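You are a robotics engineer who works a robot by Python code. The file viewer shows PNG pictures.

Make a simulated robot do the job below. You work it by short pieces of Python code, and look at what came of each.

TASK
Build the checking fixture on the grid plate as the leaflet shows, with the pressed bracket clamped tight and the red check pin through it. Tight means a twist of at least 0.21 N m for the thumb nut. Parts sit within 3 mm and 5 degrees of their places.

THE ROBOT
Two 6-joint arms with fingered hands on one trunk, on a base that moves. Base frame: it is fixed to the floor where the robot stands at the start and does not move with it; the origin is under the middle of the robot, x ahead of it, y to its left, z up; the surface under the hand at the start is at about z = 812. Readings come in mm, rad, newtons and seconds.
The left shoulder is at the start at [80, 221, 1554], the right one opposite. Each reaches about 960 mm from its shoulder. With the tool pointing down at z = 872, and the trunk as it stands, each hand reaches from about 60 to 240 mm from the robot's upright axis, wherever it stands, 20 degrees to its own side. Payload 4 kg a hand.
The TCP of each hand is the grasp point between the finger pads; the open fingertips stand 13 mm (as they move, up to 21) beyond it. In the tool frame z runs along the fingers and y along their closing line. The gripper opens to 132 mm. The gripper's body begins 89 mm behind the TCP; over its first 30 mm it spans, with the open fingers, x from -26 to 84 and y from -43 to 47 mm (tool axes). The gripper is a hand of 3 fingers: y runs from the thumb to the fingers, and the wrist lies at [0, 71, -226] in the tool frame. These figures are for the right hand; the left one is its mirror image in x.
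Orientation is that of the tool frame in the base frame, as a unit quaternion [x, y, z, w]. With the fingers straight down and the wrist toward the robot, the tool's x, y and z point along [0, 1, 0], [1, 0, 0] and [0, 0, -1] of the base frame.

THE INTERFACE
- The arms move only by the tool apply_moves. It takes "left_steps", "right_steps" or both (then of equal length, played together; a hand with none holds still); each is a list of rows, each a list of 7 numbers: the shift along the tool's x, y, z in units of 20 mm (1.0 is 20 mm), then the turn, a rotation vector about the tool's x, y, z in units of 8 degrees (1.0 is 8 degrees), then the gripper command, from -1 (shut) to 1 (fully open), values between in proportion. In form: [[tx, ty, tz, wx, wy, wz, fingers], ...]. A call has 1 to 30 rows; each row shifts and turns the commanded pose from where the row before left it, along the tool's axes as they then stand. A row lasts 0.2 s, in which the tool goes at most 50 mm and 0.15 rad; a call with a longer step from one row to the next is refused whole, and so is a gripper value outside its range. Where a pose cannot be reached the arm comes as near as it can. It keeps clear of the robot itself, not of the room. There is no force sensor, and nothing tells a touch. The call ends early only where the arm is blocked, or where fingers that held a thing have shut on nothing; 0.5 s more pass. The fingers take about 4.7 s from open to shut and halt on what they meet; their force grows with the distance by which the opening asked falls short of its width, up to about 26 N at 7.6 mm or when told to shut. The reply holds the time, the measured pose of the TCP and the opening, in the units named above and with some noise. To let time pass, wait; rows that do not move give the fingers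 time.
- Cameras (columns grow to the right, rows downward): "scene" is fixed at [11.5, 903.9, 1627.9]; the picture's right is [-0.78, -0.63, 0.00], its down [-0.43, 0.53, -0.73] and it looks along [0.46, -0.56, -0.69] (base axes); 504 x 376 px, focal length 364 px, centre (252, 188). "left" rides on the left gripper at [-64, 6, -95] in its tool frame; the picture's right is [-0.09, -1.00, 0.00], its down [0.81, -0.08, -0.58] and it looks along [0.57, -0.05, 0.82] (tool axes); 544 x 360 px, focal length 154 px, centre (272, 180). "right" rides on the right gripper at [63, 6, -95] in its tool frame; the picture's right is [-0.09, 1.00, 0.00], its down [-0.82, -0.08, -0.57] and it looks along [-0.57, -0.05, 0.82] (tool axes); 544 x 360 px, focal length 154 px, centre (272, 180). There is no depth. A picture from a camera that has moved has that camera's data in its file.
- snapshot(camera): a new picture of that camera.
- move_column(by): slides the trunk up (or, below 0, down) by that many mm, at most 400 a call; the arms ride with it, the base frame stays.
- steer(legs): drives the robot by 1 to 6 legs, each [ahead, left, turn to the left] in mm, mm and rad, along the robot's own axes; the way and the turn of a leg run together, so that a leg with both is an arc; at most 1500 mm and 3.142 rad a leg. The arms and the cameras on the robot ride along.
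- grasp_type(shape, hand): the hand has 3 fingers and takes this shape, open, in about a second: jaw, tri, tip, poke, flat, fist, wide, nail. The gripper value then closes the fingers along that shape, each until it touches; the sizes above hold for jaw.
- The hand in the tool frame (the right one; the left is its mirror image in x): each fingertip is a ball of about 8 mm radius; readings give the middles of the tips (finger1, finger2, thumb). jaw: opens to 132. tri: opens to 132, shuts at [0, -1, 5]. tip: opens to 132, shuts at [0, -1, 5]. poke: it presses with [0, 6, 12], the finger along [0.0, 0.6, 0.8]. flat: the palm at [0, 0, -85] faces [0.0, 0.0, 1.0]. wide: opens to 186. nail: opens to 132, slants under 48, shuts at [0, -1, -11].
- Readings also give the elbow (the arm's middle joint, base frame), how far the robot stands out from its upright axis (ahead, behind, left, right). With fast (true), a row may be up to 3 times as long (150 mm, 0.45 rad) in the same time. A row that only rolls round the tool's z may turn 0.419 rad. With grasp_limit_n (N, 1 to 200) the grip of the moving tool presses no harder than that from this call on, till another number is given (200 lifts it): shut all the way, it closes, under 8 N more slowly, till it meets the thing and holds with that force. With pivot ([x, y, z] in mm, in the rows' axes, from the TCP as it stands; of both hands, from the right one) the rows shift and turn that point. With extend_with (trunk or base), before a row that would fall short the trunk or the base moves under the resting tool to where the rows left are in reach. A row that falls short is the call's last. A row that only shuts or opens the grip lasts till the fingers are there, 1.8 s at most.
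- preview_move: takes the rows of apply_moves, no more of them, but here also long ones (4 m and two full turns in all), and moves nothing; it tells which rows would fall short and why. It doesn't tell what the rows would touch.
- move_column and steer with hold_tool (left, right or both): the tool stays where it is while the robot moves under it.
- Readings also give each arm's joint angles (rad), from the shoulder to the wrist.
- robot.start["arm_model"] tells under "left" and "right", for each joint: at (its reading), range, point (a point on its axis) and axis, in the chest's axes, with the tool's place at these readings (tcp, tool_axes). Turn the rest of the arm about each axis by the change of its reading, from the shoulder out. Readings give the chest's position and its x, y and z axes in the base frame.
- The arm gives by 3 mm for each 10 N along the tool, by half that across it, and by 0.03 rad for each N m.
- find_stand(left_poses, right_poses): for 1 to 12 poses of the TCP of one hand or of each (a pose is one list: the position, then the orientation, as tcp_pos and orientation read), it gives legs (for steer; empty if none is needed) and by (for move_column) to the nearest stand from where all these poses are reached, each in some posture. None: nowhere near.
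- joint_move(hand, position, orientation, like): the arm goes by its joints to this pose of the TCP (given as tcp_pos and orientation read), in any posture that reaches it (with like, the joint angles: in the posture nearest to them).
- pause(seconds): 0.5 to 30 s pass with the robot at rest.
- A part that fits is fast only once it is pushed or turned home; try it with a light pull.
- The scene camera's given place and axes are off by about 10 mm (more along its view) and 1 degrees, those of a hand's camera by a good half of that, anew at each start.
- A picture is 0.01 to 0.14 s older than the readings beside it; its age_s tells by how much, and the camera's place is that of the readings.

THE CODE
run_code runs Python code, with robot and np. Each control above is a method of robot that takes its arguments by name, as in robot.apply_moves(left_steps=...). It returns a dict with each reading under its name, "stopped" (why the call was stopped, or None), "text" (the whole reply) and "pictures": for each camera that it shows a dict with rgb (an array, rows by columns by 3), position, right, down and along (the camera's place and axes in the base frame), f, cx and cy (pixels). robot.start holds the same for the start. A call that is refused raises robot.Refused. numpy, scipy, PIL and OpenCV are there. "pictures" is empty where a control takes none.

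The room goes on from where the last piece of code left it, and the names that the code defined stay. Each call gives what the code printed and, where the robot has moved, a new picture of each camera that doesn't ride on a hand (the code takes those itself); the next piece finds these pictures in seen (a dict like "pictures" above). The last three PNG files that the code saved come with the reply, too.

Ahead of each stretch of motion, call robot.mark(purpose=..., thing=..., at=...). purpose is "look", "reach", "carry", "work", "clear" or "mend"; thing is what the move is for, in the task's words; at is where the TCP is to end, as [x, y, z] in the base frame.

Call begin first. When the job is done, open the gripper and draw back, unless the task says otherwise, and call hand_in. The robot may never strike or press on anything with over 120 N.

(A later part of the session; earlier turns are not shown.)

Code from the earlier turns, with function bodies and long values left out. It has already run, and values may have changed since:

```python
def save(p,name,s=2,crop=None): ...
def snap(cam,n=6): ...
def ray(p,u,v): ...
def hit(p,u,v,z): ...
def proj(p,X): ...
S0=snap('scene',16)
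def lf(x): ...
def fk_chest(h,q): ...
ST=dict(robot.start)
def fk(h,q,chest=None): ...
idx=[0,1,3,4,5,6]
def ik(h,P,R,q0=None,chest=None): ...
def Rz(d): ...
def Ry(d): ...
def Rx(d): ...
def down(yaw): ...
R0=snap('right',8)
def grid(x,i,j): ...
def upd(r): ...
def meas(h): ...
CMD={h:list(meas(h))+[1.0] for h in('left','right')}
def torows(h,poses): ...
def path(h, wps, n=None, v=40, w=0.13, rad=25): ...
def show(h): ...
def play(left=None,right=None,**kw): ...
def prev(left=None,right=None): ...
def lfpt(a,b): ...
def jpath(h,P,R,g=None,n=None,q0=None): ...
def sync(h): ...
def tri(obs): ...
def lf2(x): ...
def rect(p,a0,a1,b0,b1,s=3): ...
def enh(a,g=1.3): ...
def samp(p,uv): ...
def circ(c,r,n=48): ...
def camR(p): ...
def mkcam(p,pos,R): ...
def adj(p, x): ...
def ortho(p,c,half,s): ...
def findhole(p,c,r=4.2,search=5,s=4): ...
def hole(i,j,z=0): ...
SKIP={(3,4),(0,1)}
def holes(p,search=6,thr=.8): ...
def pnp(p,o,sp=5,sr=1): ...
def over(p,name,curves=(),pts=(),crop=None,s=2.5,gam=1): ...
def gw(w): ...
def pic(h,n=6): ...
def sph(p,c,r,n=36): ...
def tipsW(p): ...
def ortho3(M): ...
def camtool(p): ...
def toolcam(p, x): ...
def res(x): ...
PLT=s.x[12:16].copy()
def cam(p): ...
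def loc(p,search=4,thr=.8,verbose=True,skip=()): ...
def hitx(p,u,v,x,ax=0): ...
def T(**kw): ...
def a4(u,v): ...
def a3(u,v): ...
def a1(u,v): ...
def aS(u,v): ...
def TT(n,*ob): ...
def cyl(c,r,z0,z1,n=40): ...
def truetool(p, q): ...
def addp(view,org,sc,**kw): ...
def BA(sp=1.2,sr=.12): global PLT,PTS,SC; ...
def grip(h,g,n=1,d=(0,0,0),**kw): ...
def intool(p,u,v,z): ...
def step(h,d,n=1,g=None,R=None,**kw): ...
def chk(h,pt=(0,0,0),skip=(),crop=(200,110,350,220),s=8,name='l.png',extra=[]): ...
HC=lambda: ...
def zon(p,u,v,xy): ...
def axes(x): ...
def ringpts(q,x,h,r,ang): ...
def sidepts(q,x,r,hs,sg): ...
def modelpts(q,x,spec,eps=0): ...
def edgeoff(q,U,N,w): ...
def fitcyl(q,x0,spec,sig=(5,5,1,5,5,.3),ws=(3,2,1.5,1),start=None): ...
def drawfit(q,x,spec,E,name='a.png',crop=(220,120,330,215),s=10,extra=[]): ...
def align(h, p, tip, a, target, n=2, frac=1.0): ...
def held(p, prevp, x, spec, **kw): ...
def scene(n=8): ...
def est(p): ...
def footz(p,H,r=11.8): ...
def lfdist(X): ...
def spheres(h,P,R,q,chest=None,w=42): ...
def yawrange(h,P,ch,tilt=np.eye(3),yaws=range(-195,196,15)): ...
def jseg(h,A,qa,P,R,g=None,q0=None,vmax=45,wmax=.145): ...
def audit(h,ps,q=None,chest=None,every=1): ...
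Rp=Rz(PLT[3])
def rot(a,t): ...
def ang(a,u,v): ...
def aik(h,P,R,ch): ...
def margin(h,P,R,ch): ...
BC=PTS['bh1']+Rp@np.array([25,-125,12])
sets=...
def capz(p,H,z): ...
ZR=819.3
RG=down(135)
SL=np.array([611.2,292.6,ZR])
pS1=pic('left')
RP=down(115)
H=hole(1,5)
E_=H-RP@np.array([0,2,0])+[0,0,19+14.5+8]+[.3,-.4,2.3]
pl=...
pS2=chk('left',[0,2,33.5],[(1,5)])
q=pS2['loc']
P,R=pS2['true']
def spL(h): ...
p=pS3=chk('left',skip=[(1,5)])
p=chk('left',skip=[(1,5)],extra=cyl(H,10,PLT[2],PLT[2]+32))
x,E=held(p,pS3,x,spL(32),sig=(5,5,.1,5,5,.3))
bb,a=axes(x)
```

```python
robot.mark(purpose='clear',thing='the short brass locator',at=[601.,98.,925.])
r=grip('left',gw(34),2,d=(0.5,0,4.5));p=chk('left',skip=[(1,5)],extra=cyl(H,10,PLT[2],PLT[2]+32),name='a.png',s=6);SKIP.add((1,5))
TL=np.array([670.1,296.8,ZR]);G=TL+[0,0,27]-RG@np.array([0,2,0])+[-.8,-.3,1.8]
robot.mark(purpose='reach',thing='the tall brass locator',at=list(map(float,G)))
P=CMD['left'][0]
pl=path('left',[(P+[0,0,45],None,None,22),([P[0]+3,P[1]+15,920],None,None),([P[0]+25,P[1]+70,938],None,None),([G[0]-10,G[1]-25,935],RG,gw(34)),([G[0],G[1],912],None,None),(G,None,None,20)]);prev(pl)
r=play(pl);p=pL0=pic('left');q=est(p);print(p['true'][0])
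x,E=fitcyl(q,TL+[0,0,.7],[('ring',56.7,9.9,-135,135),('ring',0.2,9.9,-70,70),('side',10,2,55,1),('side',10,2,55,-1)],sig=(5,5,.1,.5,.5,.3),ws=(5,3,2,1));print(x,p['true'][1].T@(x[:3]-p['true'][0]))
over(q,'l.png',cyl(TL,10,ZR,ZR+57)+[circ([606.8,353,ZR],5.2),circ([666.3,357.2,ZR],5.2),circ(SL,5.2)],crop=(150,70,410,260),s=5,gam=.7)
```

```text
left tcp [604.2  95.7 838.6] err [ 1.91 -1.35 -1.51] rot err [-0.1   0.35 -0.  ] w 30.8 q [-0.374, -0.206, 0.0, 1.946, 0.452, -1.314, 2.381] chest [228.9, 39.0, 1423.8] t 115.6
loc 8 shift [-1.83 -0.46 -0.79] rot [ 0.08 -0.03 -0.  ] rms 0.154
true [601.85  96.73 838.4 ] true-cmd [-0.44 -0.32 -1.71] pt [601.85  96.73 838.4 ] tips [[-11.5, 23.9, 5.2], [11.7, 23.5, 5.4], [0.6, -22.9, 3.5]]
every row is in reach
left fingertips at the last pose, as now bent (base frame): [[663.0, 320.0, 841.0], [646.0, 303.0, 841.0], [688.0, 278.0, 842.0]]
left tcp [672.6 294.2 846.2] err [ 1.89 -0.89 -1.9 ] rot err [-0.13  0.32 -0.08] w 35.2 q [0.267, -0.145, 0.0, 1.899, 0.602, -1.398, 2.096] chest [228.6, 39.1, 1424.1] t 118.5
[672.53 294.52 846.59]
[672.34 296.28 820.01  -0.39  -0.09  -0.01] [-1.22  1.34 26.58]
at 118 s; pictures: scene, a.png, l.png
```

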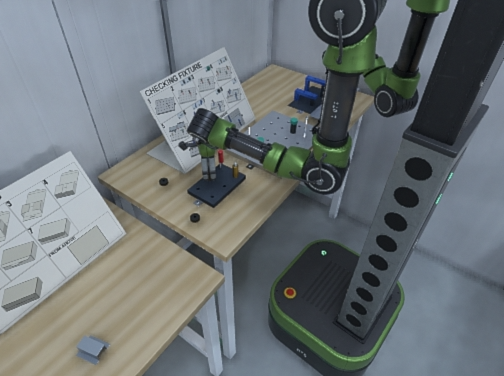

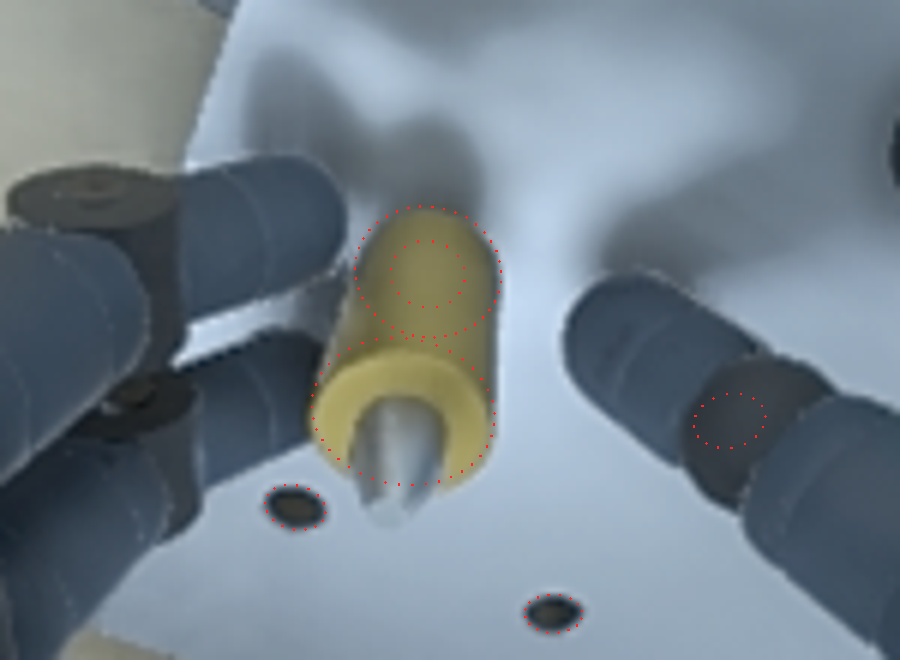

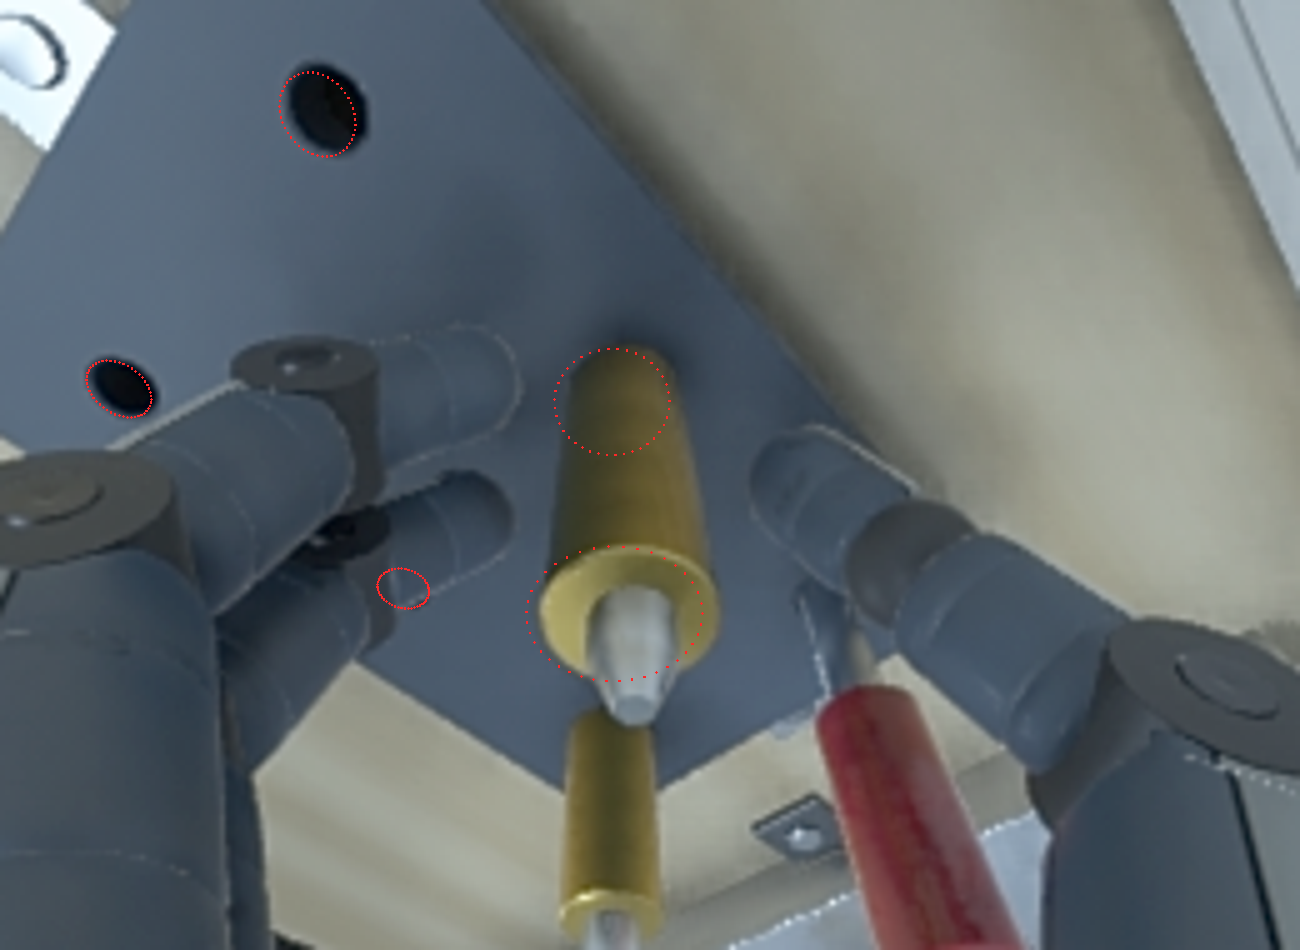

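```python
r=grip('left',-1,2,d=RG@np.array([-1,-.2,0]));pL1=pic('left');print(pL1['tips'])
RP=down(100);H=hole(2,0);E_=H-RP@np.array([0,2,0])+[0,0,26+14.5+8]+[.5,-.4,1.8]
robot.mark(purpose='carry',thing='the tall brass locator',at=[float(E_[0]),float(E_[1]),847.])
P=CMD['left'][0]
pl=path('left',[(P+[0,0,24],None,None,10),(P+[0,0,85],None,None,30),([P[0]-15,P[1]-25,955],None,None),([E_[0]-12,E_[1]+70,945],RP,None),([E_[0],E_[1],910],None,None),(E_,None,None,20)]);prev(pl)
r=play(pl);pL2=chk('left',[0,2,40.5],[(2,0)],crop=(200,120,350,230));print(H)
q=pL2['loc'];P,R=pL2['true']
for zz in(24.5,27.5,26):
    x,E=fitcyl(q,P+R@np.array([0,2,zz]),spL(57),sig=(5,5,.1,5,5,.3),ws=(6,4,3,2,1.5,1));bb,a=axes(x);print(x,'tool',R.T@(bb-P),'peg',bb-14.5*a-H)
drawfit(q,x,spL(57),E,crop=(220,125,330,225))
```

```text
left tcp [673.9 294.8 845.9] err [ 2.34 -0.85 -2.2 ] rot err [-0.09  0.21 -0.08] w 17.2 q [0.265, -0.145, 0.0, 1.901, 0.602, -1.398, 2.096] chest [228.4, 38.9, 1424.1] t 119.4
[[-11.8  15.7   5.2]
 [ 12.8  14.8   5.1]
 [  0.  -16.8   4.3]]
every row is in reach
left fingertips at the last pose, as now bent (base frame): [[677.0, -131.0, 865.0], [654.0, -136.0, 865.0], [671.0, -163.0, 866.0]]
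left tcp [ 668.1 -147.5  867.6] err [ 1.65 -0.66 -3.88] rot err [-0.02  0.23  0.1 ] w 13.2 q [-0.766, 0.279, 0.0, 1.461, 0.421, -1.175, 2.468] chest [229.6, 37.2, 1423.6] t 123.7
loc 13 shift [-1.42 -0.7  -0.75] rot [0.01 0.04 0.07] rms 0.076
true [ 666.47 -146.58  867.6 ] true-cmd [ 0.02  0.26 -3.88] pt [ 665.99 -144.71  827.09] tips [[-12.4, 12.1, 4.9], [12.4, 12.2, 5.4], [-0.2, -13.2, 2.5]]
[ 665.6  -144.47  821.18]
[ 668.39 -145.09  843.09   -2.24    3.82   -0.23] tool [-2.24  1.18 24.5 ] peg [ 3.35 -1.59  7.46]
[ 666.92 -145.35  840.09   -3.25    3.42    0.25] tool [-0.75  1.19 27.5 ] peg [ 2.14 -1.74  4.47]
[ 667.65 -145.23  841.59   -2.74    3.63    0.01] tool [-1.49  1.18 26.  ] peg [ 2.74 -1.67  5.96]
at 124 s; pictures: scene, l.png, a.png
```

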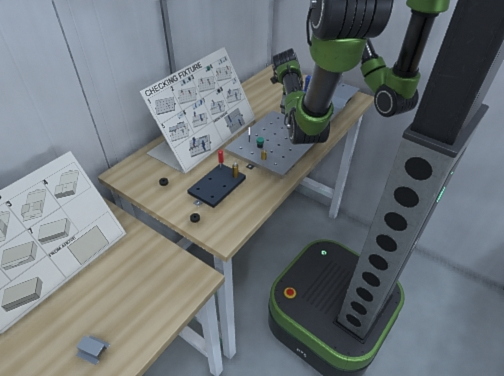

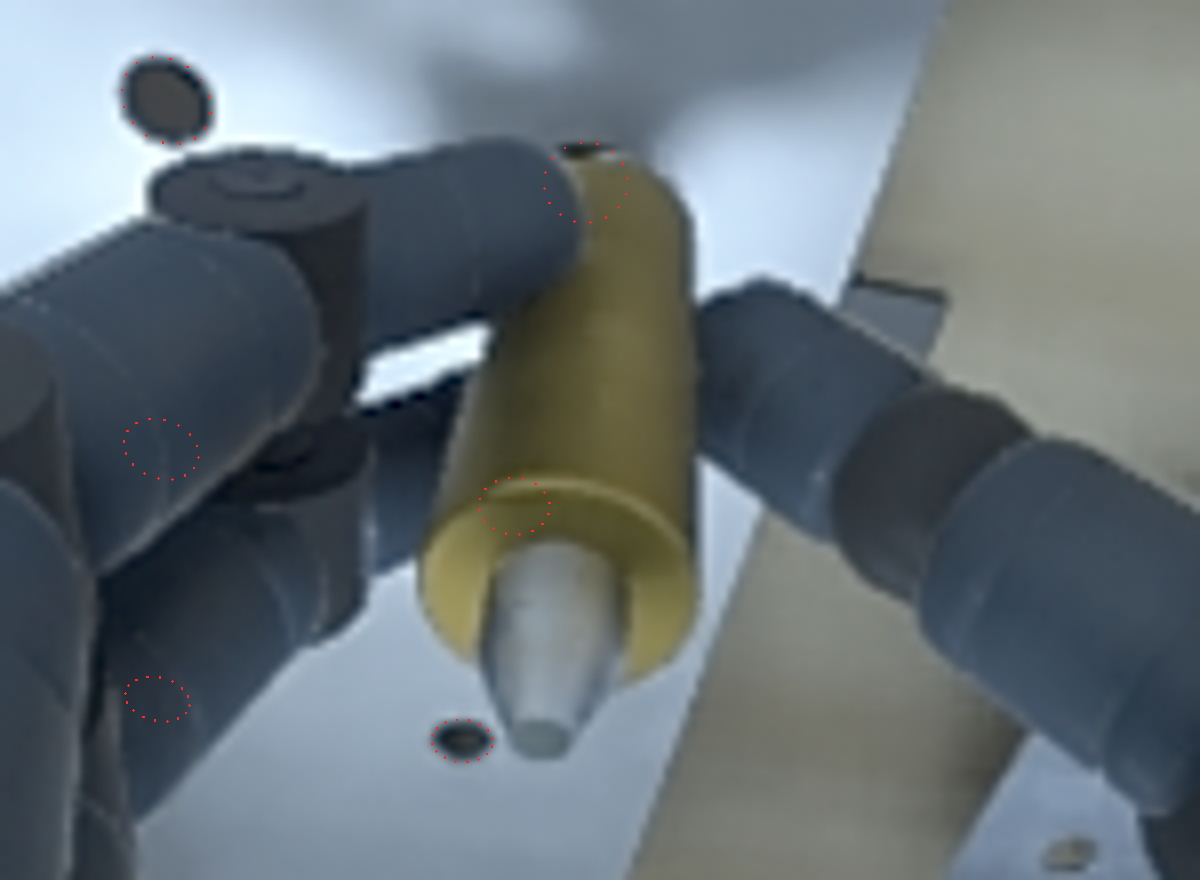

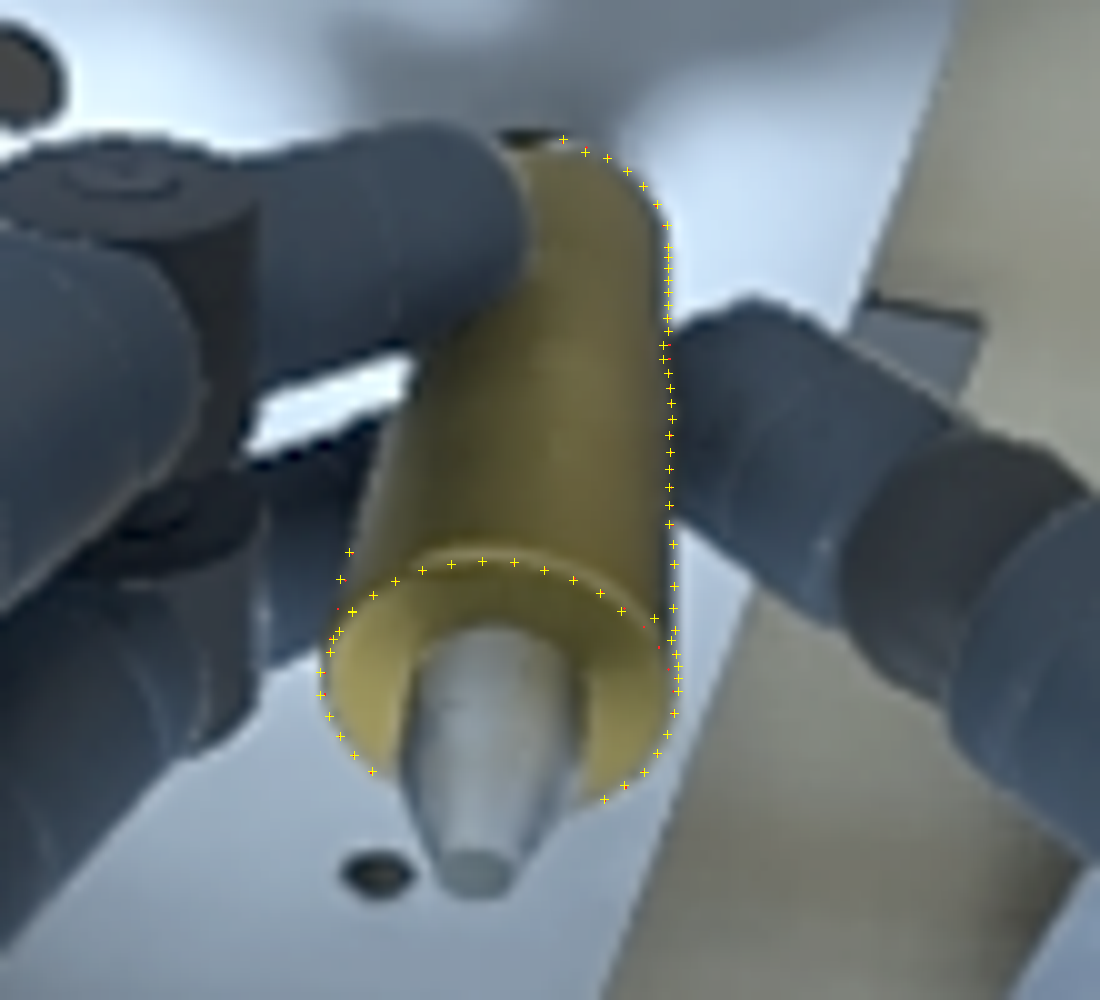

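```python
def spL(h): return [('ring',h-.3,9.9,-140,-75),('ring',h-.3,9.9,75,140),('ring',h,9.5,-60,60),('ring',0.2,9.9,0,80),('side',10,2,h-2,1),('side',10,h-10,h-2,-1)]
x,E=fitcyl(q,P+R@np.array([0,2,26.3]),spL(57),sig=(5,5,.1,8,8,.3),start=x[:5]);bb,a=axes(x);print(x,bb-14.5*a-H)
r=align('left',pL2,bb-14.5*a,a,H+[0,0,0],3)
p=pL3=chk('left',skip=[(2,0)]);x,E=held(p,pL2,x,spL(57),sig=(5,5,.1,5,5,.3));bb,a=axes(x);print(x,'peg-hole',bb-14.5*a-H)
```

```text
[ 667.33 -145.23  841.3    -2.28    3.76    0.14] [ 2.3  -1.71  5.66]
left tcp [ 667.7 -148.5  863.9] err [ 1.93 -0.7  -1.83] rot err [0.04 0.47 0.24] w 13.2 q [-0.777, 0.328, 0.0, 1.391, 0.391, -1.223, 2.501] chest [229.7, 36.9, 1423.6] t 124.6
loc 13 shift [-0.82  0.28 -0.79] rot [0.01 0.01 0.08] rms 0.091
true [ 665.04 -147.56  863.07] true-cmd [-0.73  0.23 -2.66] pt [ 665.04 -147.56  863.07] tips [[-12.4, 12.1, 4.9], [12.4, 12.2, 5.4], [-0.2, -13.2, 2.5]]
[ 665.12 -144.27  836.9    -0.04   -0.2     0.2 ] peg-hole [-0.47  0.26  1.22]
at 125 s; pictures: scene, l.png
```

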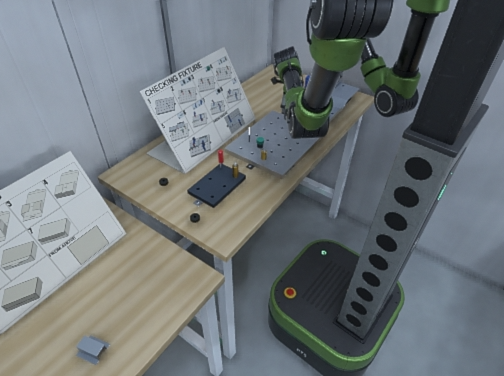

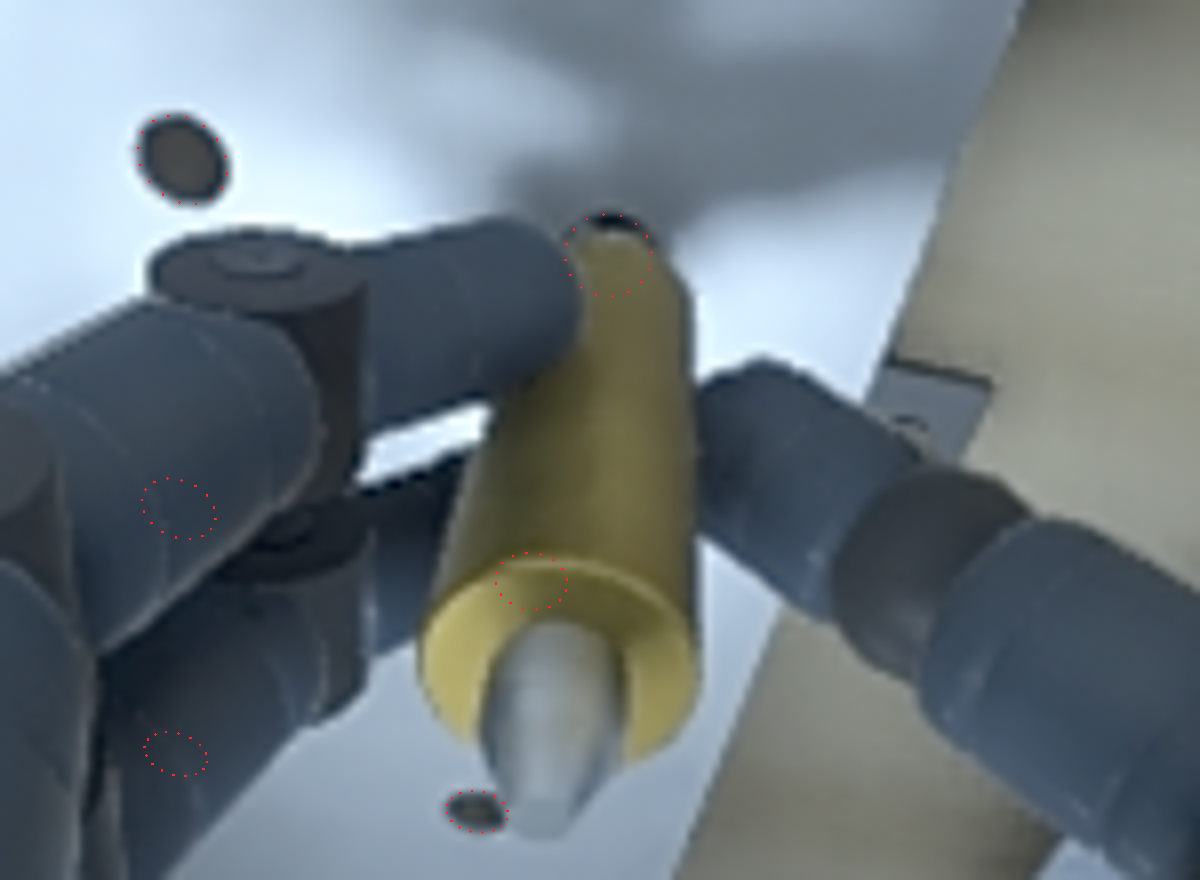

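```python
robot.mark(purpose='work',thing='press the tall brass locator home',at=[665.,-148.,847.])
r=step('left',[.4,-.2,-5.5],2);p=chk('left',skip=[(2,0)],name='a.png',s=5)
if p['true'][0][2]<859:
    r=step('left',[0,0,-10.2-5],5);p=chk('left',skip=[(2,0)],extra=cyl(H,10,PLT[2],PLT[2]+57))
x,E=held(p,pL3,x,spL(57),sig=(5,5,.1,5,5,.3));bb,a=axes(x);print(x,'base-hole',bb-H)
```

```text
left tcp [ 667.8 -148.8  858.3] err [ 1.63 -0.8  -1.93] rot err [-0.07  0.35  0.12] w 13.2 q [-0.777, 0.33, 0.0, 1.375, 0.394, -1.21, 2.494] chest [229.6, 37.4, 1423.6] t 125.4
loc 13 shift [-1.55  0.24 -0.52] rot [-0.01  0.05  0.05] rms 0.09
true [ 665.76 -147.56  858.4 ] true-cmd [-0.4   0.44 -1.83] pt [ 665.76 -147.56  858.4 ] tips [[-12.4, 12.1, 4.9], [12.4, 12.2, 5.4], [-0.2, -13.2, 2.5]]
left tcp [ 667.1 -148.7  847.2] err [ 0.93 -0.7   2.17] rot err [-0.17  0.22  0.23] w 13.3 q [-0.777, 0.33, 0.0, 1.339, 0.4, -1.175, 2.478] chest [226.6, 38.5, 1424.6] t 126.6
loc 12 shift [-2.86  0.51 -1.44] rot [-0.02 -0.05  0.05] rms 0.079
true [ 665.49 -147.79  846.91] true-cmd [-0.68  0.21  1.88] pt [ 665.49 -147.79  846.91] tips [[-12.4, 12.1, 4.9], [12.4, 12.2, 5.4], [-0.2, -13.2, 2.5]]
[ 665.11 -144.61  820.74   -0.6    -0.86    0.18] base-hole [-0.49 -0.14 -0.44]
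at 127 s; pictures: scene, a.png, l.png
```

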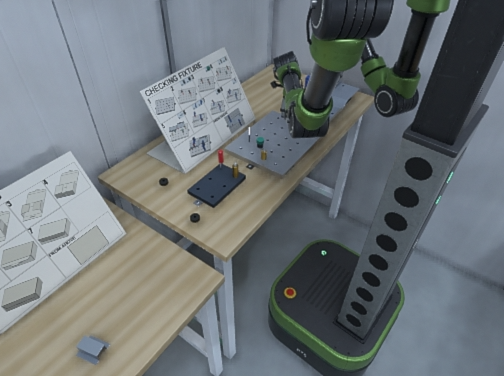

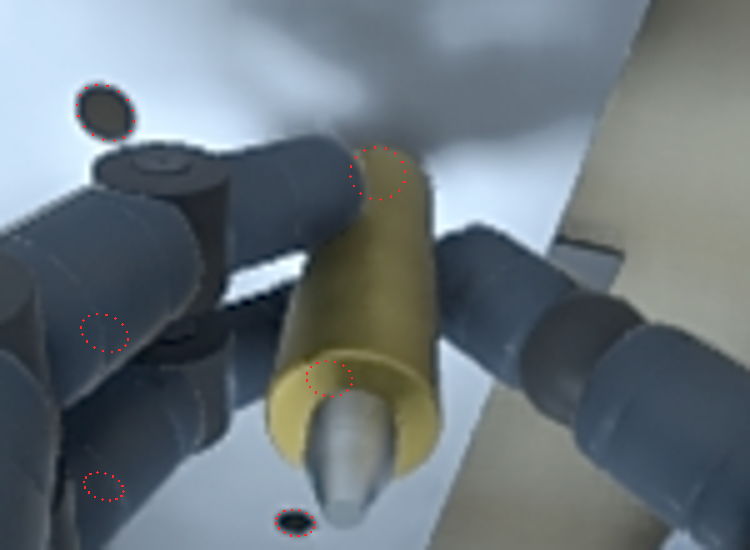

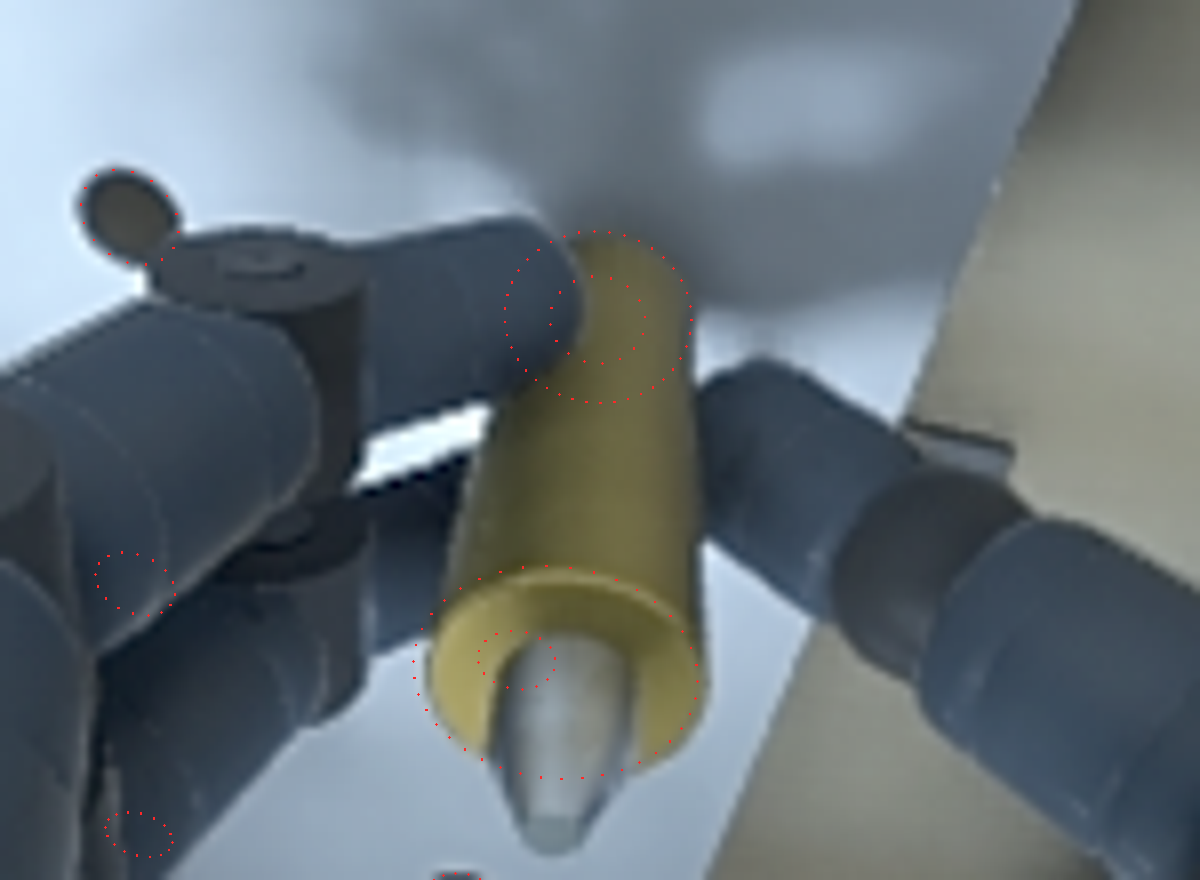

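```python
robot.mark(purpose='clear',thing='the tall brass locator',at=[665.,-148.,930.])
r=grip('left',gw(36),2,d=(0,0,3.5));SKIP.add((2,0))
def RBr(yaw,t): return Rp@Rx(-t)@down(yaw)
print(RBr(180,32)[:,2])
BP=PLT[:3]+[0,0,32+12.5+1]
for h in('right','left'):
 for yaw in(180,0):
  for t in(32,20):
   for ch in([228,38,1424],[228,38,1540],[228,-110,1424],[228,-110,1540],[228,200,1424]):
    o=[]
    for P in(BC,BC+[0,0,110],BP+[0,0,70],BP):
        q=aik(h,P,RBr(yaw,t),np.array(ch,float));o.append('  none      ' if q is None else '%5.2f/%5.2f'%(margin(h,P,RBr(yaw,t),ch),q[6]))
    print(h,yaw,t,ch,o)
S=scene();over(S0,'a.png',crop=(280,0,504,376),s=3.2,gam=.7);over(R0,'b.png',gam=.7)
```

```text
left tcp [ 667.4 -148.5  847. ] err [ 1.23 -0.5  -1.53] rot err [-0.08  0.46  0.13] w 33.8 q [-0.777, 0.328, 0.0, 1.344, 0.4, -1.178, 2.478] chest [228.1, 37.9, 1425.2] t 127.6
[ 0.04 -0.53 -0.85]
right 180 32 [228, 38, 1424] [' 0.48/ 2.52', ' 0.30/ 2.48', ' 0.25/-2.75', ' 0.40/-2.60']
right 180 32 [228, 38, 1540] [' 0.39/ 2.61', ' 0.48/ 2.52', ' 0.50/-2.50', ' 0.47/-2.33']
right 180 32 [228, -110, 1424] [' 0.07/-2.93', '-0.14/ 3.14', ' 0.30/-2.56', ' 0.43/-2.40']
right 180 32 [228, -110, 1540] [' 0.38/-2.62', ' 0.09/-2.92', ' 0.37/-2.29', ' 0.20/-2.09']
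right 180 32 [228, 200, 1424] [' 0.67/ 1.85', ' 0.53/ 1.98', '-0.02/-3.02', ' 0.12/-2.88']
right 180 20 [228, 38, 1424] [' 0.59/ 2.33', ' 0.29/ 2.40', ' 0.28/-2.72', ' 0.41/-2.59']
right 180 20 [228, 38, 1540] [' 0.59/ 2.21', ' 0.61/ 2.32', ' 0.50/-2.51', ' 0.55/-2.36']
right 180 20 [228, -110, 1424] ['-0.13/ 3.13', '-0.01/ 3.01', ' 0.36/-2.51', ' 0.51/-2.38']
right 180 20 [228, -110, 1540] [' 0.03/-2.97', '-0.13/ 3.14', ' 0.48/-2.29', ' 0.35/-2.13']
right 180 20 [228, 200, 1424] [' 0.66/ 1.90', ' 0.58/ 2.05', '-0.08/-3.08', ' 0.01/-2.99']
right 0 32 [228, 38, 1424] ['-0.11/-0.31', '-0.33/-0.61', '-0.69/ 0.78', '-0.49/ 0.78']
right 0 32 [228, 38, 1540] [' 0.17/-0.07', '-0.10/-0.30', '-0.35/ 0.78', '-0.09/ 0.78']
right 0 32 [228, -110, 1424] ['-0.35/ 0.12', '-0.62/-0.19', '-0.49/ 1.12', '-0.26/ 1.04']
right 0 32 [228, -110, 1540] ['-0.03/ 0.30', '-0.34/ 0.13', '-0.03/ 0.99', '  none      ']
right 0 32 [228, 200, 1424] [' 0.18/-0.58', '-0.03/-0.84', '-0.66/ 0.05', '-0.49/ 0.23']
right 0 20 [228, 38, 1424] ['-0.15/-0.50', '-0.39/-0.77', '-0.67/ 0.73', '-0.47/ 0.68']
right 0 20 [228, 38, 1540] [' 0.14/-0.28', '-0.14/-0.48', '-0.34/ 0.66', '-0.11/ 0.63']
right 0 20 [228, -110, 1424] ['-0.35/-0.05', '-0.64/-0.30', '-0.48/ 1.06', '-0.29/ 0.96']
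right 0 20 [228, -110, 1540] ['-0.02/ 0.10', '-0.34/-0.04', '-0.14/ 0.91', '  none      ']
right 0 20 [228, 200, 1424] [' 0.10/-0.76', '-0.12/-1.00', '-0.67/-0.02', '-0.49/ 0.11']
left 180 32 [228, 38, 1424] [' 0.14/-1.24', ' 0.37/-1.55', ' 0.46/-2.27', ' 0.64/-2.25']
left 180 32 [228, 38, 1540] ['  none      ', ' 0.12/-1.21', ' 0.69/-2.24', ' 0.57/-2.19']
left 180 32 [228, -110, 1424] [' 0.50/-1.59', ' 0.66/-1.78', ' 0.17/-2.83', ' 0.07/-2.93']
left 180 32 [228, -110, 1540] [' 0.25/-1.20', ' 0.49/-1.58', '-0.00/-3.00', '-0.12/ 3.13']
left 180 32 [228, 200, 1424] ['  none      ', '  none      ', ' 0.70/-1.92', ' 0.61/-1.83']
left 180 20 [228, 38, 1424] ['  none      ', ' 0.28/-1.64', ' 0.48/-2.27', ' 0.65/-2.21']
left 180 20 [228, 38, 1540] ['  none      ', '  none      ', ' 0.69/-2.16', ' 0.58/-2.07']
left 180 20 [228, -110, 1424] [' 0.46/-1.70', ' 0.61/-1.87', ' 0.28/-2.72', ' 0.27/-2.73']
left 180 20 [228, -110, 1540] [' 0.20/-1.37', ' 0.45/-1.69', ' 0.25/-2.75', ' 0.23/-2.78']
left 180 20 [228, 200, 1424] ['  none      ', '  none      ', ' 0.66/-1.99', ' 0.58/-1.90']
left 0 32 [228, 38, 1424] ['  none      ', ' 0.17/ 0.79', '-0.19/ 0.69', '-0.06/ 0.51']
left 0 32 [228, 38, 1540] ['  none      ', '  none      ', ' 0.03/ 0.40', ' 0.20/ 0.24']
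left 0 32 [228, -110, 1424] [' 0.34/ 0.64', ' 0.19/ 0.90', '-0.47/ 0.40', '-0.32/ 0.19']
left 0 32 [228, -110, 1540] ['  none      ', ' 0.33/ 0.63', '-0.21/ 0.09', '-0.03/-0.05']
left 0 32 [228, 200, 1424] ['  none      ', '  none      ', ' 0.09/ 0.82', ' 0.22/ 0.66']
left 0 20 [228, 38, 1424] ['  none      ', '  none      ', '-0.27/ 0.84', '-0.13/ 0.67']
left 0 20 [228, 38, 1540] ['  none      ', '  none      ', '-0.02/ 0.57', ' 0.16/ 0.43']
left 0 20 [228, -110, 1424] [' 0.29/ 0.80', ' 0.09/ 1.04', '-0.51/ 0.53', '-0.35/ 0.35']
left 0 20 [228, -110, 1540] ['  none      ', ' 0.27/ 0.79', '-0.23/ 0.25', '-0.04/ 0.14']
left 0 20 [228, 200, 1424] ['  none      ', '  none      ', '-0.00/ 0.96', ' 0.14/ 0.82']
at 128 s; pictures: scene, a.png, b.png
```

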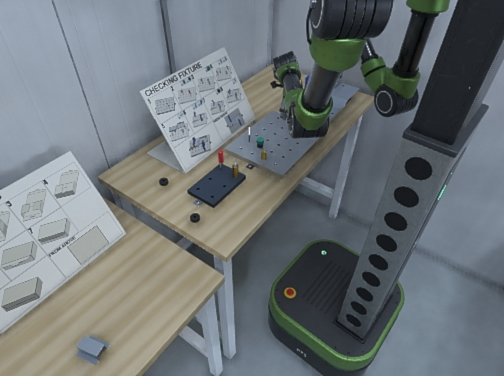

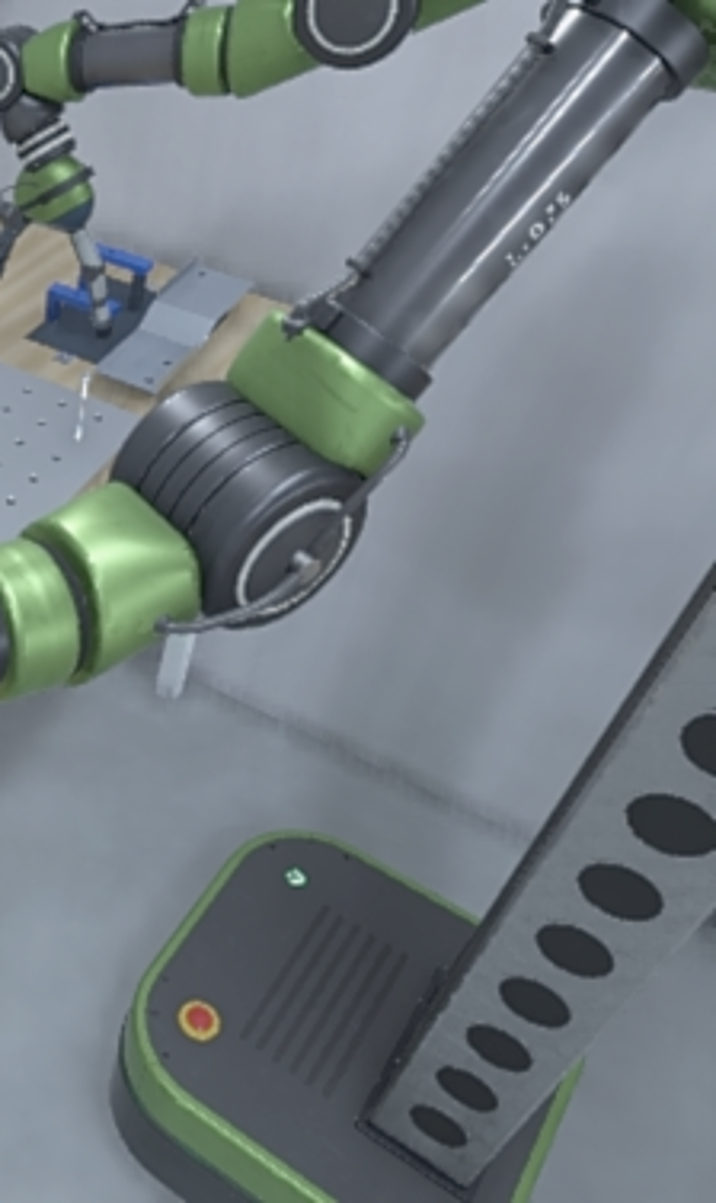

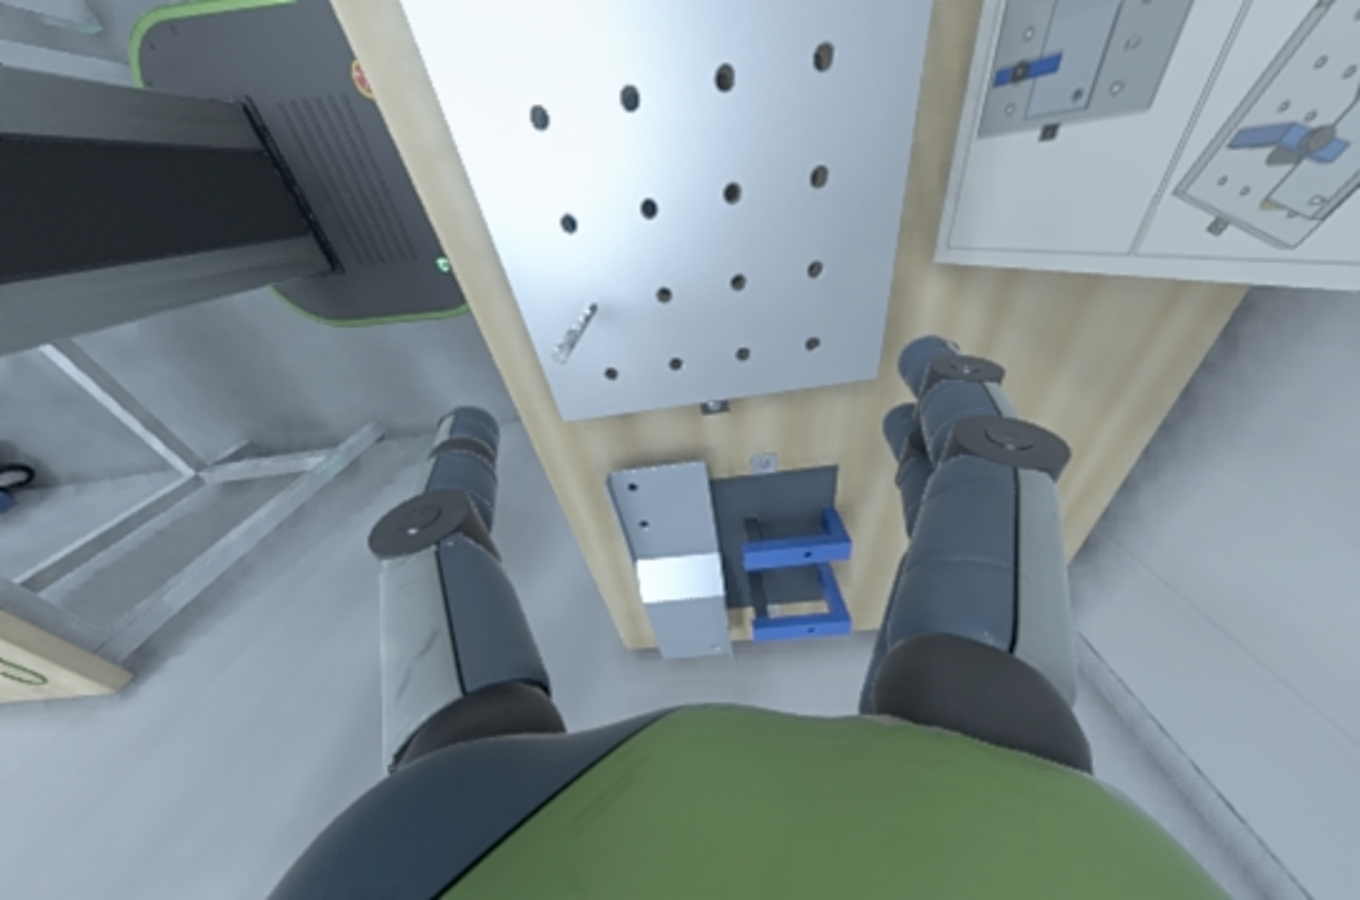

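```python
def yr(h,P,ch,m=.03,tilt=np.eye(3)):
    ys=np.arange(-180,180,5);o=[]
    for y in ys:
        q=aik(h,P,down(y)@tilt,np.array(ch,float))
        if q is not None and margin(h,P,down(y)@tilt,ch)>m: o.append((q[6],y))
    o.sort();runs=[]
    for j,y in o:
        if runs and abs((y-runs[-1][1]+180)%360-180)==5: runs[-1][1]=y;runs[-1][2]+=5
        else: runs.append([y,y,0])
    return [tuple(map(int,r)) for r in runs]
for by in(-130,-170,-210):
  for bz in(1424,1480,1540,1580):
    ch=[228,by,bz];o=[]
    for P in(BC,BC+[0,0,50],BC+[0,50,100],BP+[0,0,70],BP):
        q=aik('right',P,RBr(180,32),np.array(ch,float));o.append('  none      ' if q is None else '%5.2f/%5.2f'%(margin('right',P,RBr(180,32),ch),q[6]))
    print(ch,o,{k:round(float(min(margin('right',P,down(y),ch) for P,y in v)),2) for k,v in sets.items() if k in('A-86','B94','A94')})
    print('    nut1',yr('left',[589,447,816],ch),'nut2',yr('left',[782,401,816],ch),'A',yr('left',hole(3,4,60),ch),'B',yr('left',hole(0,1,85),ch),'rA',yr('right',hole(3,4,60),ch),'rB',yr('right',hole(0,1,85),ch))
```

```text
[228, -130, 1424] [' 0.15/-2.86', ' 0.04/-2.96', ' 0.08/-2.93', ' 0.30/-2.53', ' 0.42/-2.37'] {'A94': -0.06, 'A-86': 0.1, 'B94': 0.22}
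    nut1 [(-120, -10, 110), (110, -140, 110)] nut2 [(-140, -35, 105), (100, -155, 105)] A [(-175, -90, 85), (80, 165, 85)] B [(155, -130, 75), (55, 135, 80)] rA [(-145, 95, 120), (-5, -125, 120)] rB [(-145, 135, 80), (-45, -125, 80)]
[228, -130, 1480] [' 0.28/-2.73', ' 0.16/-2.84', ' 0.19/-2.81', ' 0.40/-2.40', ' 0.31/-2.23'] {'A94': -1.0, 'A-86': 0.22, 'B94': 0.34}
    nut1 [(-120, 25, 145), (80, -135, 145)] nut2 [(-140, -70, 70), (135, -155, 70)] A [(-175, -75, 100), (65, 165, 100)] B [(155, -115, 90), (45, 135, 90)] rA [(-145, 110, 105), (-15, -125, 110)] rB [(-145, 125, 90), (-35, -125, 90)]
[228, -130, 1540] [' 0.45/-2.56', ' 0.30/-2.70', ' 0.32/-2.68', ' 0.33/-2.26', ' 0.13/-2.03'] {'A94': -1.0, 'A-86': 0.18, 'B94': 0.46}
    nut1 [(-120, 5, 125), (95, -135, 130)] nut2 [(-140, -120, 20), (-175, -155, 20)] A [(-175, -55, 120), (45, 165, 120)] B [(150, -105, 105), (30, 135, 105)] rA [(-140, 145, 75), (-55, -125, 70)] rB [(-145, 110, 105), (-20, -125, 105)]
[228, -130, 1580] [' 0.49/-2.42', ' 0.41/-2.59', ' 0.42/-2.59', ' 0.23/-2.14', '  none      '] {'A94': -1.0, 'A-86': -1.0, 'B94': 0.38}
    nut1 [(-120, -35, 85), (140, -135, 85)] nut2 [] A [(-175, -25, 150), (15, 170, 155)] B [(150, -90, 120), (15, 135, 120)] rA [(-140, 170, 50), (-80, -125, 45)] rB [(-145, 95, 120), (-5, -130, 125)]
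[228, -170, 1424] [' 0.26/-2.74', ' 0.16/-2.85', ' 0.16/-2.85', ' 0.31/-2.46', ' 0.33/-2.30'] {'A94': -1.0, 'A-86': 0.15, 'B94': 0.16}
    nut1 [(-115, 0, 115), (110, -135, 115)] nut2 [(-135, -50, 85), (125, -150, 85)] A [(-170, -80, 90), (85, 170, 85)] B [(160, -125, 75), (65, 140, 75)] rA [(-140, 110, 110), (-15, -120, 105)] rB [(-140, 140, 80), (-40, -120, 80)]
[228, -170, 1480] [' 0.39/-2.61', ' 0.28/-2.73', ' 0.28/-2.73', ' 0.35/-2.33', ' 0.20/-2.14'] {'A94': -1.0, 'A-86': 0.25, 'B94': 0.28}
    nut1 [(-115, -135, 340)] nut2 [(-135, -85, 50), (155, -150, 55)] A [(-170, -70, 100), (70, 170, 100)] B [(160, -110, 90), (50, 140, 90)] rA [(-140, 140, 80), (-40, -120, 80)] rB [(-140, 125, 95), (-30, -120, 90)]
[228, -170, 1540] [' 0.55/-2.45', ' 0.42/-2.59', ' 0.41/-2.60', ' 0.23/-2.17', '  none      '] {'A94': -1.0, 'A-86': 0.03, 'B94': 0.41}
    nut1 [(-120, -25, 95), (130, -135, 95)] nut2 [] A [(-170, -50, 120), (50, 175, 125)] B [(160, -95, 105), (35, 140, 105)] rA [(-140, 170, 50), (-75, -125, 50)] rB [(-140, 110, 110), (-15, -125, 110)]
[228, -170, 1580] [' 0.47/-2.32', ' 0.52/-2.48', ' 0.50/-2.50', ' 0.09/-2.02', '  none      '] {'A94': -1.0, 'A-86': -1.0, 'B94': 0.38}
    nut1 [(-120, -60, 60), (165, -130, 65)] nut2 [] A [(-170, -20, 150), (25, 175, 150)] B [(155, -85, 120), (25, 140, 115)] rA [(-140, -150, 10), (-115, -125, 10)] rB [(-140, 95, 125), (5, -125, 130)]
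[228, -210, 1424] [' 0.35/-2.65', ' 0.24/-2.76', ' 0.22/-2.78', ' 0.33/-2.38', ' 0.21/-2.21'] {'A94': -1.0, 'A-86': 0.22, 'B94': 0.11}
    nut1 [(-115, 25, 140), (90, -130, 140)] nut2 [(-130, -70, 60), (145, -150, 65)] A [(-165, -75, 90), (90, 175, 85)] B [(165, -115, 80), (70, 145, 75)] rA [(-140, 140, 80), (-40, -120, 80)] rB [(-140, 140, 80), (-35, -115, 80)]
[228, -210, 1480] [' 0.48/-2.52', ' 0.36/-2.64', ' 0.34/-2.66', ' 0.24/-2.25', '-0.03/-1.96'] {'A94': -1.0, 'A-86': 0.14, 'B94': 0.22}
    nut1 [(-115, -5, 110), (115, -130, 115)] nut2 [(-135, -105, 30), (-175, -150, 25)] A [(-165, -65, 100), (80, -180, 100)] B [(165, -105, 90), (60, 150, 90)] rA [(-140, 165, 55), (-65, -120, 55)] rB [(-140, 125, 95), (-25, -120, 95)]
[228, -210, 1540] [' 0.54/-2.37', ' 0.50/-2.50', ' 0.47/-2.53', ' 0.05/-2.04', '  none      '] {'A94': -1.0, 'A-86': -1.0, 'B94': 0.36}
    nut1 [(-115, -50, 65), (160, -130, 70)] nut2 [] A [(-165, -45, 120), (60, -180, 120)] B [(165, -90, 105), (45, 150, 105)] rA [(-135, -150, 15), (-105, -120, 15)] rB [(-135, 110, 115), (-5, -120, 115)]
[228, -210, 1580] [' 0.45/-2.25', ' 0.56/-2.40', ' 0.56/-2.44', '  none      ', '  none      '] {'A94': -1.0, 'A-86': -1.0, 'B94': 0.37}
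    nut1 [(-115, -85, 30), (-160, -130, 30)] nut2 [] A [(-165, -10, 155), (25, -180, 155)] B [(165, -80, 115), (30, 150, 120)] rA [] rB [(-135, 90, 135), (15, -120, 135)]
at 128 s; pictures: none, as the robot has not moved
```

```python
print([round(margin('right',*meas('right'),[228,y,1480]),2) for y in(38,-40,-130)])
P=CMD['left'][0]
pl=path('left',[(P+[0,-2,60],None,None,22),([P[0]-10,P[1]+30,935],down(105),None),([600,200,935],down(135),None),([600,438,912],down(165),gw(44))]);audit('left',pl,every=4);prev(pl)
robot.mark(purpose='clear',thing='the tall brass locator',at=[600.,438.,912.])
r=play(pl);pN0=pic('left')
robot.mark(purpose='reach',thing='the pressed bracket',at=list(map(float,BC)))
r=robot.move_column(by=56,hold_tool='right');upd(r);print(r['stopped'],ST['left_tcp_pos'],ST['right_tcp_pos'])
r=robot.steer(legs=[[0,-168,0]],hold_tool='right');upd(r);print(r['stopped']);print(r['text'])
sync('left');sync('right')
pO=pic('left');over(loc(pO),'l.png',HC());pR5=pic('right');over(loc(pR5),'r.png',HC()+[np.array([PTS[k] for k in PTS if k[0]=='b'])])
```

```text
[np.float64(0.34), np.float64(0.29), np.float64(0.28)]
0 [ 666. -149.  870.] tilt 4 [-0.77  0.33  1.4   0.39 -1.23  2.5 ] e 0.0 leaf 120 zmin 855
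code54:15: RuntimeWarning: invalid value encountered in arccos
  if k%every==0 or k==len(ps)-1: print(k,P.round(0),'tilt',int(np.degrees(np.arccos(-R[2,2]))),q[idx],'e',round(e,1),'leaf',int(min(lfdist(c)-r for c,r in sp)),'zmin',int(min(c[2]-r for c,r in sp)))
Traceback (most recent call last):
  File "code81", line 4, in <module>
    pl=path('left',[(P+[0,-2,60],None,None,22),([P[0]-10,P[1]+30,935],down(105),None),([600,200,935],down(135),None),([600,438,912],down(165),gw(44))]);audit('left',pl,every=4);prev(pl)
                                                                                                                                                        ~~~~~^^^^^^^^^^^^^^^^^^^
  File "code54", line 15, in audit
    if k%every==0 or k==len(ps)-1: print(k,P.round(0),'tilt',int(np.degrees(np.arccos(-R[2,2]))),q[idx],'e',round(e,1),'leaf',int(min(lfdist(c)-r for c,r in sp)),'zmin',int(min(c[2]-r for c,r in sp)))
                                                             ~~~^^^^^^^^^^^^^^^^^^^^^^^^^^^^^^^^
ValueError: cannot convert float NaN to integer
at 128 s; pictures: none, as the robot has not moved
```

```python
def audit(h,ps,q=None,chest=None,every=1):
    q=ST[h+'_joint angles'] if q is None else q
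    for k,(P,R,g) in enumerate(ps):
        q,e=ik(h,P,R,q,chest);sp=spheres(h,P,R,q,chest,w=(g+1)*66)
        if k%every==0 or k==len(ps)-1: print(k,P.round(0),'tilt',int(np.degrees(np.arccos(min(1,-R[2,2])))),q[idx],'e',round(e,1),'leaf',int(min(lfdist(c)-r for c,r in sp)),'zmin',int(min(c[2]-r for c,r in sp)),'ymin',int(min(c[1]-r for c,r in sp)))
pl=path('left',[(P+[0,-2,68],None,None,24),([P[0]-10,P[1]+30,938],down(105),None),([600,200,938],down(135),None),([600,438,912],down(165),gw(44))]);audit('left',pl,every=4);prev(pl)
robot.mark(purpose='clear',thing='the tall brass locator',at=[600.,438.,912.])
r=play(pl);pN0=pic('left')
robot.mark(purpose='reach',thing='the pressed bracket',at=list(map(float,BC)))
r=robot.move_column(by=56,hold_tool='right');upd(r);print(r['stopped'],ST['left_tcp_pos'],ST['right_tcp_pos'])
r=robot.steer(legs=[[0,-168,0]],hold_tool='right');upd(r);print(r['stopped']);print(r['text'])
sync('left');sync('right')
pO=pic('left');over(loc(pO),'l.png',HC());pR5=pic('right');over(loc(pR5),'r.png',HC()+[np.array([PTS[k] for k in PTS if k[0]=='b'])])
```

```text
0 [ 666. -149.  872.] tilt 4 [-0.77  0.33  1.41  0.39 -1.24  2.5 ] e 0.0 leaf 121 zmin 857 ymin -219
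4 [648. -73. 938.] tilt 0 [-0.68  0.13  1.86  0.35 -1.38  2.64] e 0.0 leaf 166 zmin 924 ymin -139
8 [621.  83. 938.] tilt 0 [-0.39 -0.17  2.19  0.37 -1.42  2.62] e 0.0 leaf 182 zmin 924 ymin 23
12 [600. 240. 934.] tilt 0 [ 0.12 -0.33  2.31  0.49 -1.47  2.4 ] e 0.0 leaf 180 zmin 919 ymin 171
16 [600. 398. 916.] tilt 0 [ 0.63 -0.23  2.18  0.56 -1.51  2.26] e 0.0 leaf 166 zmin 902 ymin 152
17 [600. 438. 912.] tilt 0 [ 0.72 -0.18  2.12  0.57 -1.51  2.25] e 0.0 leaf 180 zmin 898 ymin 161
every row is in reach
left fingertips at the last pose, as now bent (base frame): [[581.0, 455.0, 906.0], [575.0, 432.0, 906.0], [625.0, 431.0, 908.0]]
left tcp [602.8 435.3 908. ] err [ 2.8 -2.7 -4. ] rot err [-0.21  0.27  0.05] w 44.8 q [0.709, -0.19, 0.0, 2.126, 0.559, -1.508, 2.262] chest [228.3, 39.0, 1423.2] t 132.6
None [603.8, 435.6, 964.9] [603.5, -358.9, 998.8]
None
time: 138.2
left_tcp_pos: [603.8, 267.5, 964.0]
left_orientation: [-0.608, 0.794, 0.001, -0.002]
left_width: 44.8
left_shape: jaw
left_fingertips: [[-11.5, 29.7, 5.4], [12.5, 30.3, 5.4], [-0.5, -30.8, 3.4]]
left_joint angles: [0.709, -0.19, 0.0, 2.124, 0.559, -1.506, 2.262]
left_elbow: [278.5, 70.8, 1105.2]
right_tcp_pos: [602.8, -359.8, 998.7]
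right_orientation: [-0.256, 0.967, 0.0, -0.001]
right_width: 131.8
right_shape: jaw
right_fingertips: [[12.4, 73.6, 4.8], [-12.1, 74.2, 5.4], [0.5, -74.5, 3.7]]
right_joint angles: [-0.195, -0.253, 0.0, 2.281, -0.663, -1.724, -2.108]
right_elbow: [249.1, -360.9, 1109.3]
trunk travel left (down, up): [-733.0, 107.0]
robot x, y, heading: [225.8, -131.9, -0.006]
stands out: [447.0, 290.0, 488.0, 309.0]
chest position: [227.9, -126.8, 1480.8]
chest axes: [[1.0, -0.0058, -0.001], [0.0058, 1.0, -0.0007], [0.001, 0.0007, 1.0]]
loc 12 shift [-0.47 -1.71  0.56] rot [-0.08  0.01 -0.02] rms 0.132
loc 6 shift [-0.31 -0.05  0.58] rot [ 0.01  0.02 -0.  ] rms 0.076
at 138 s; pictures: scene, l.png, r.png
```

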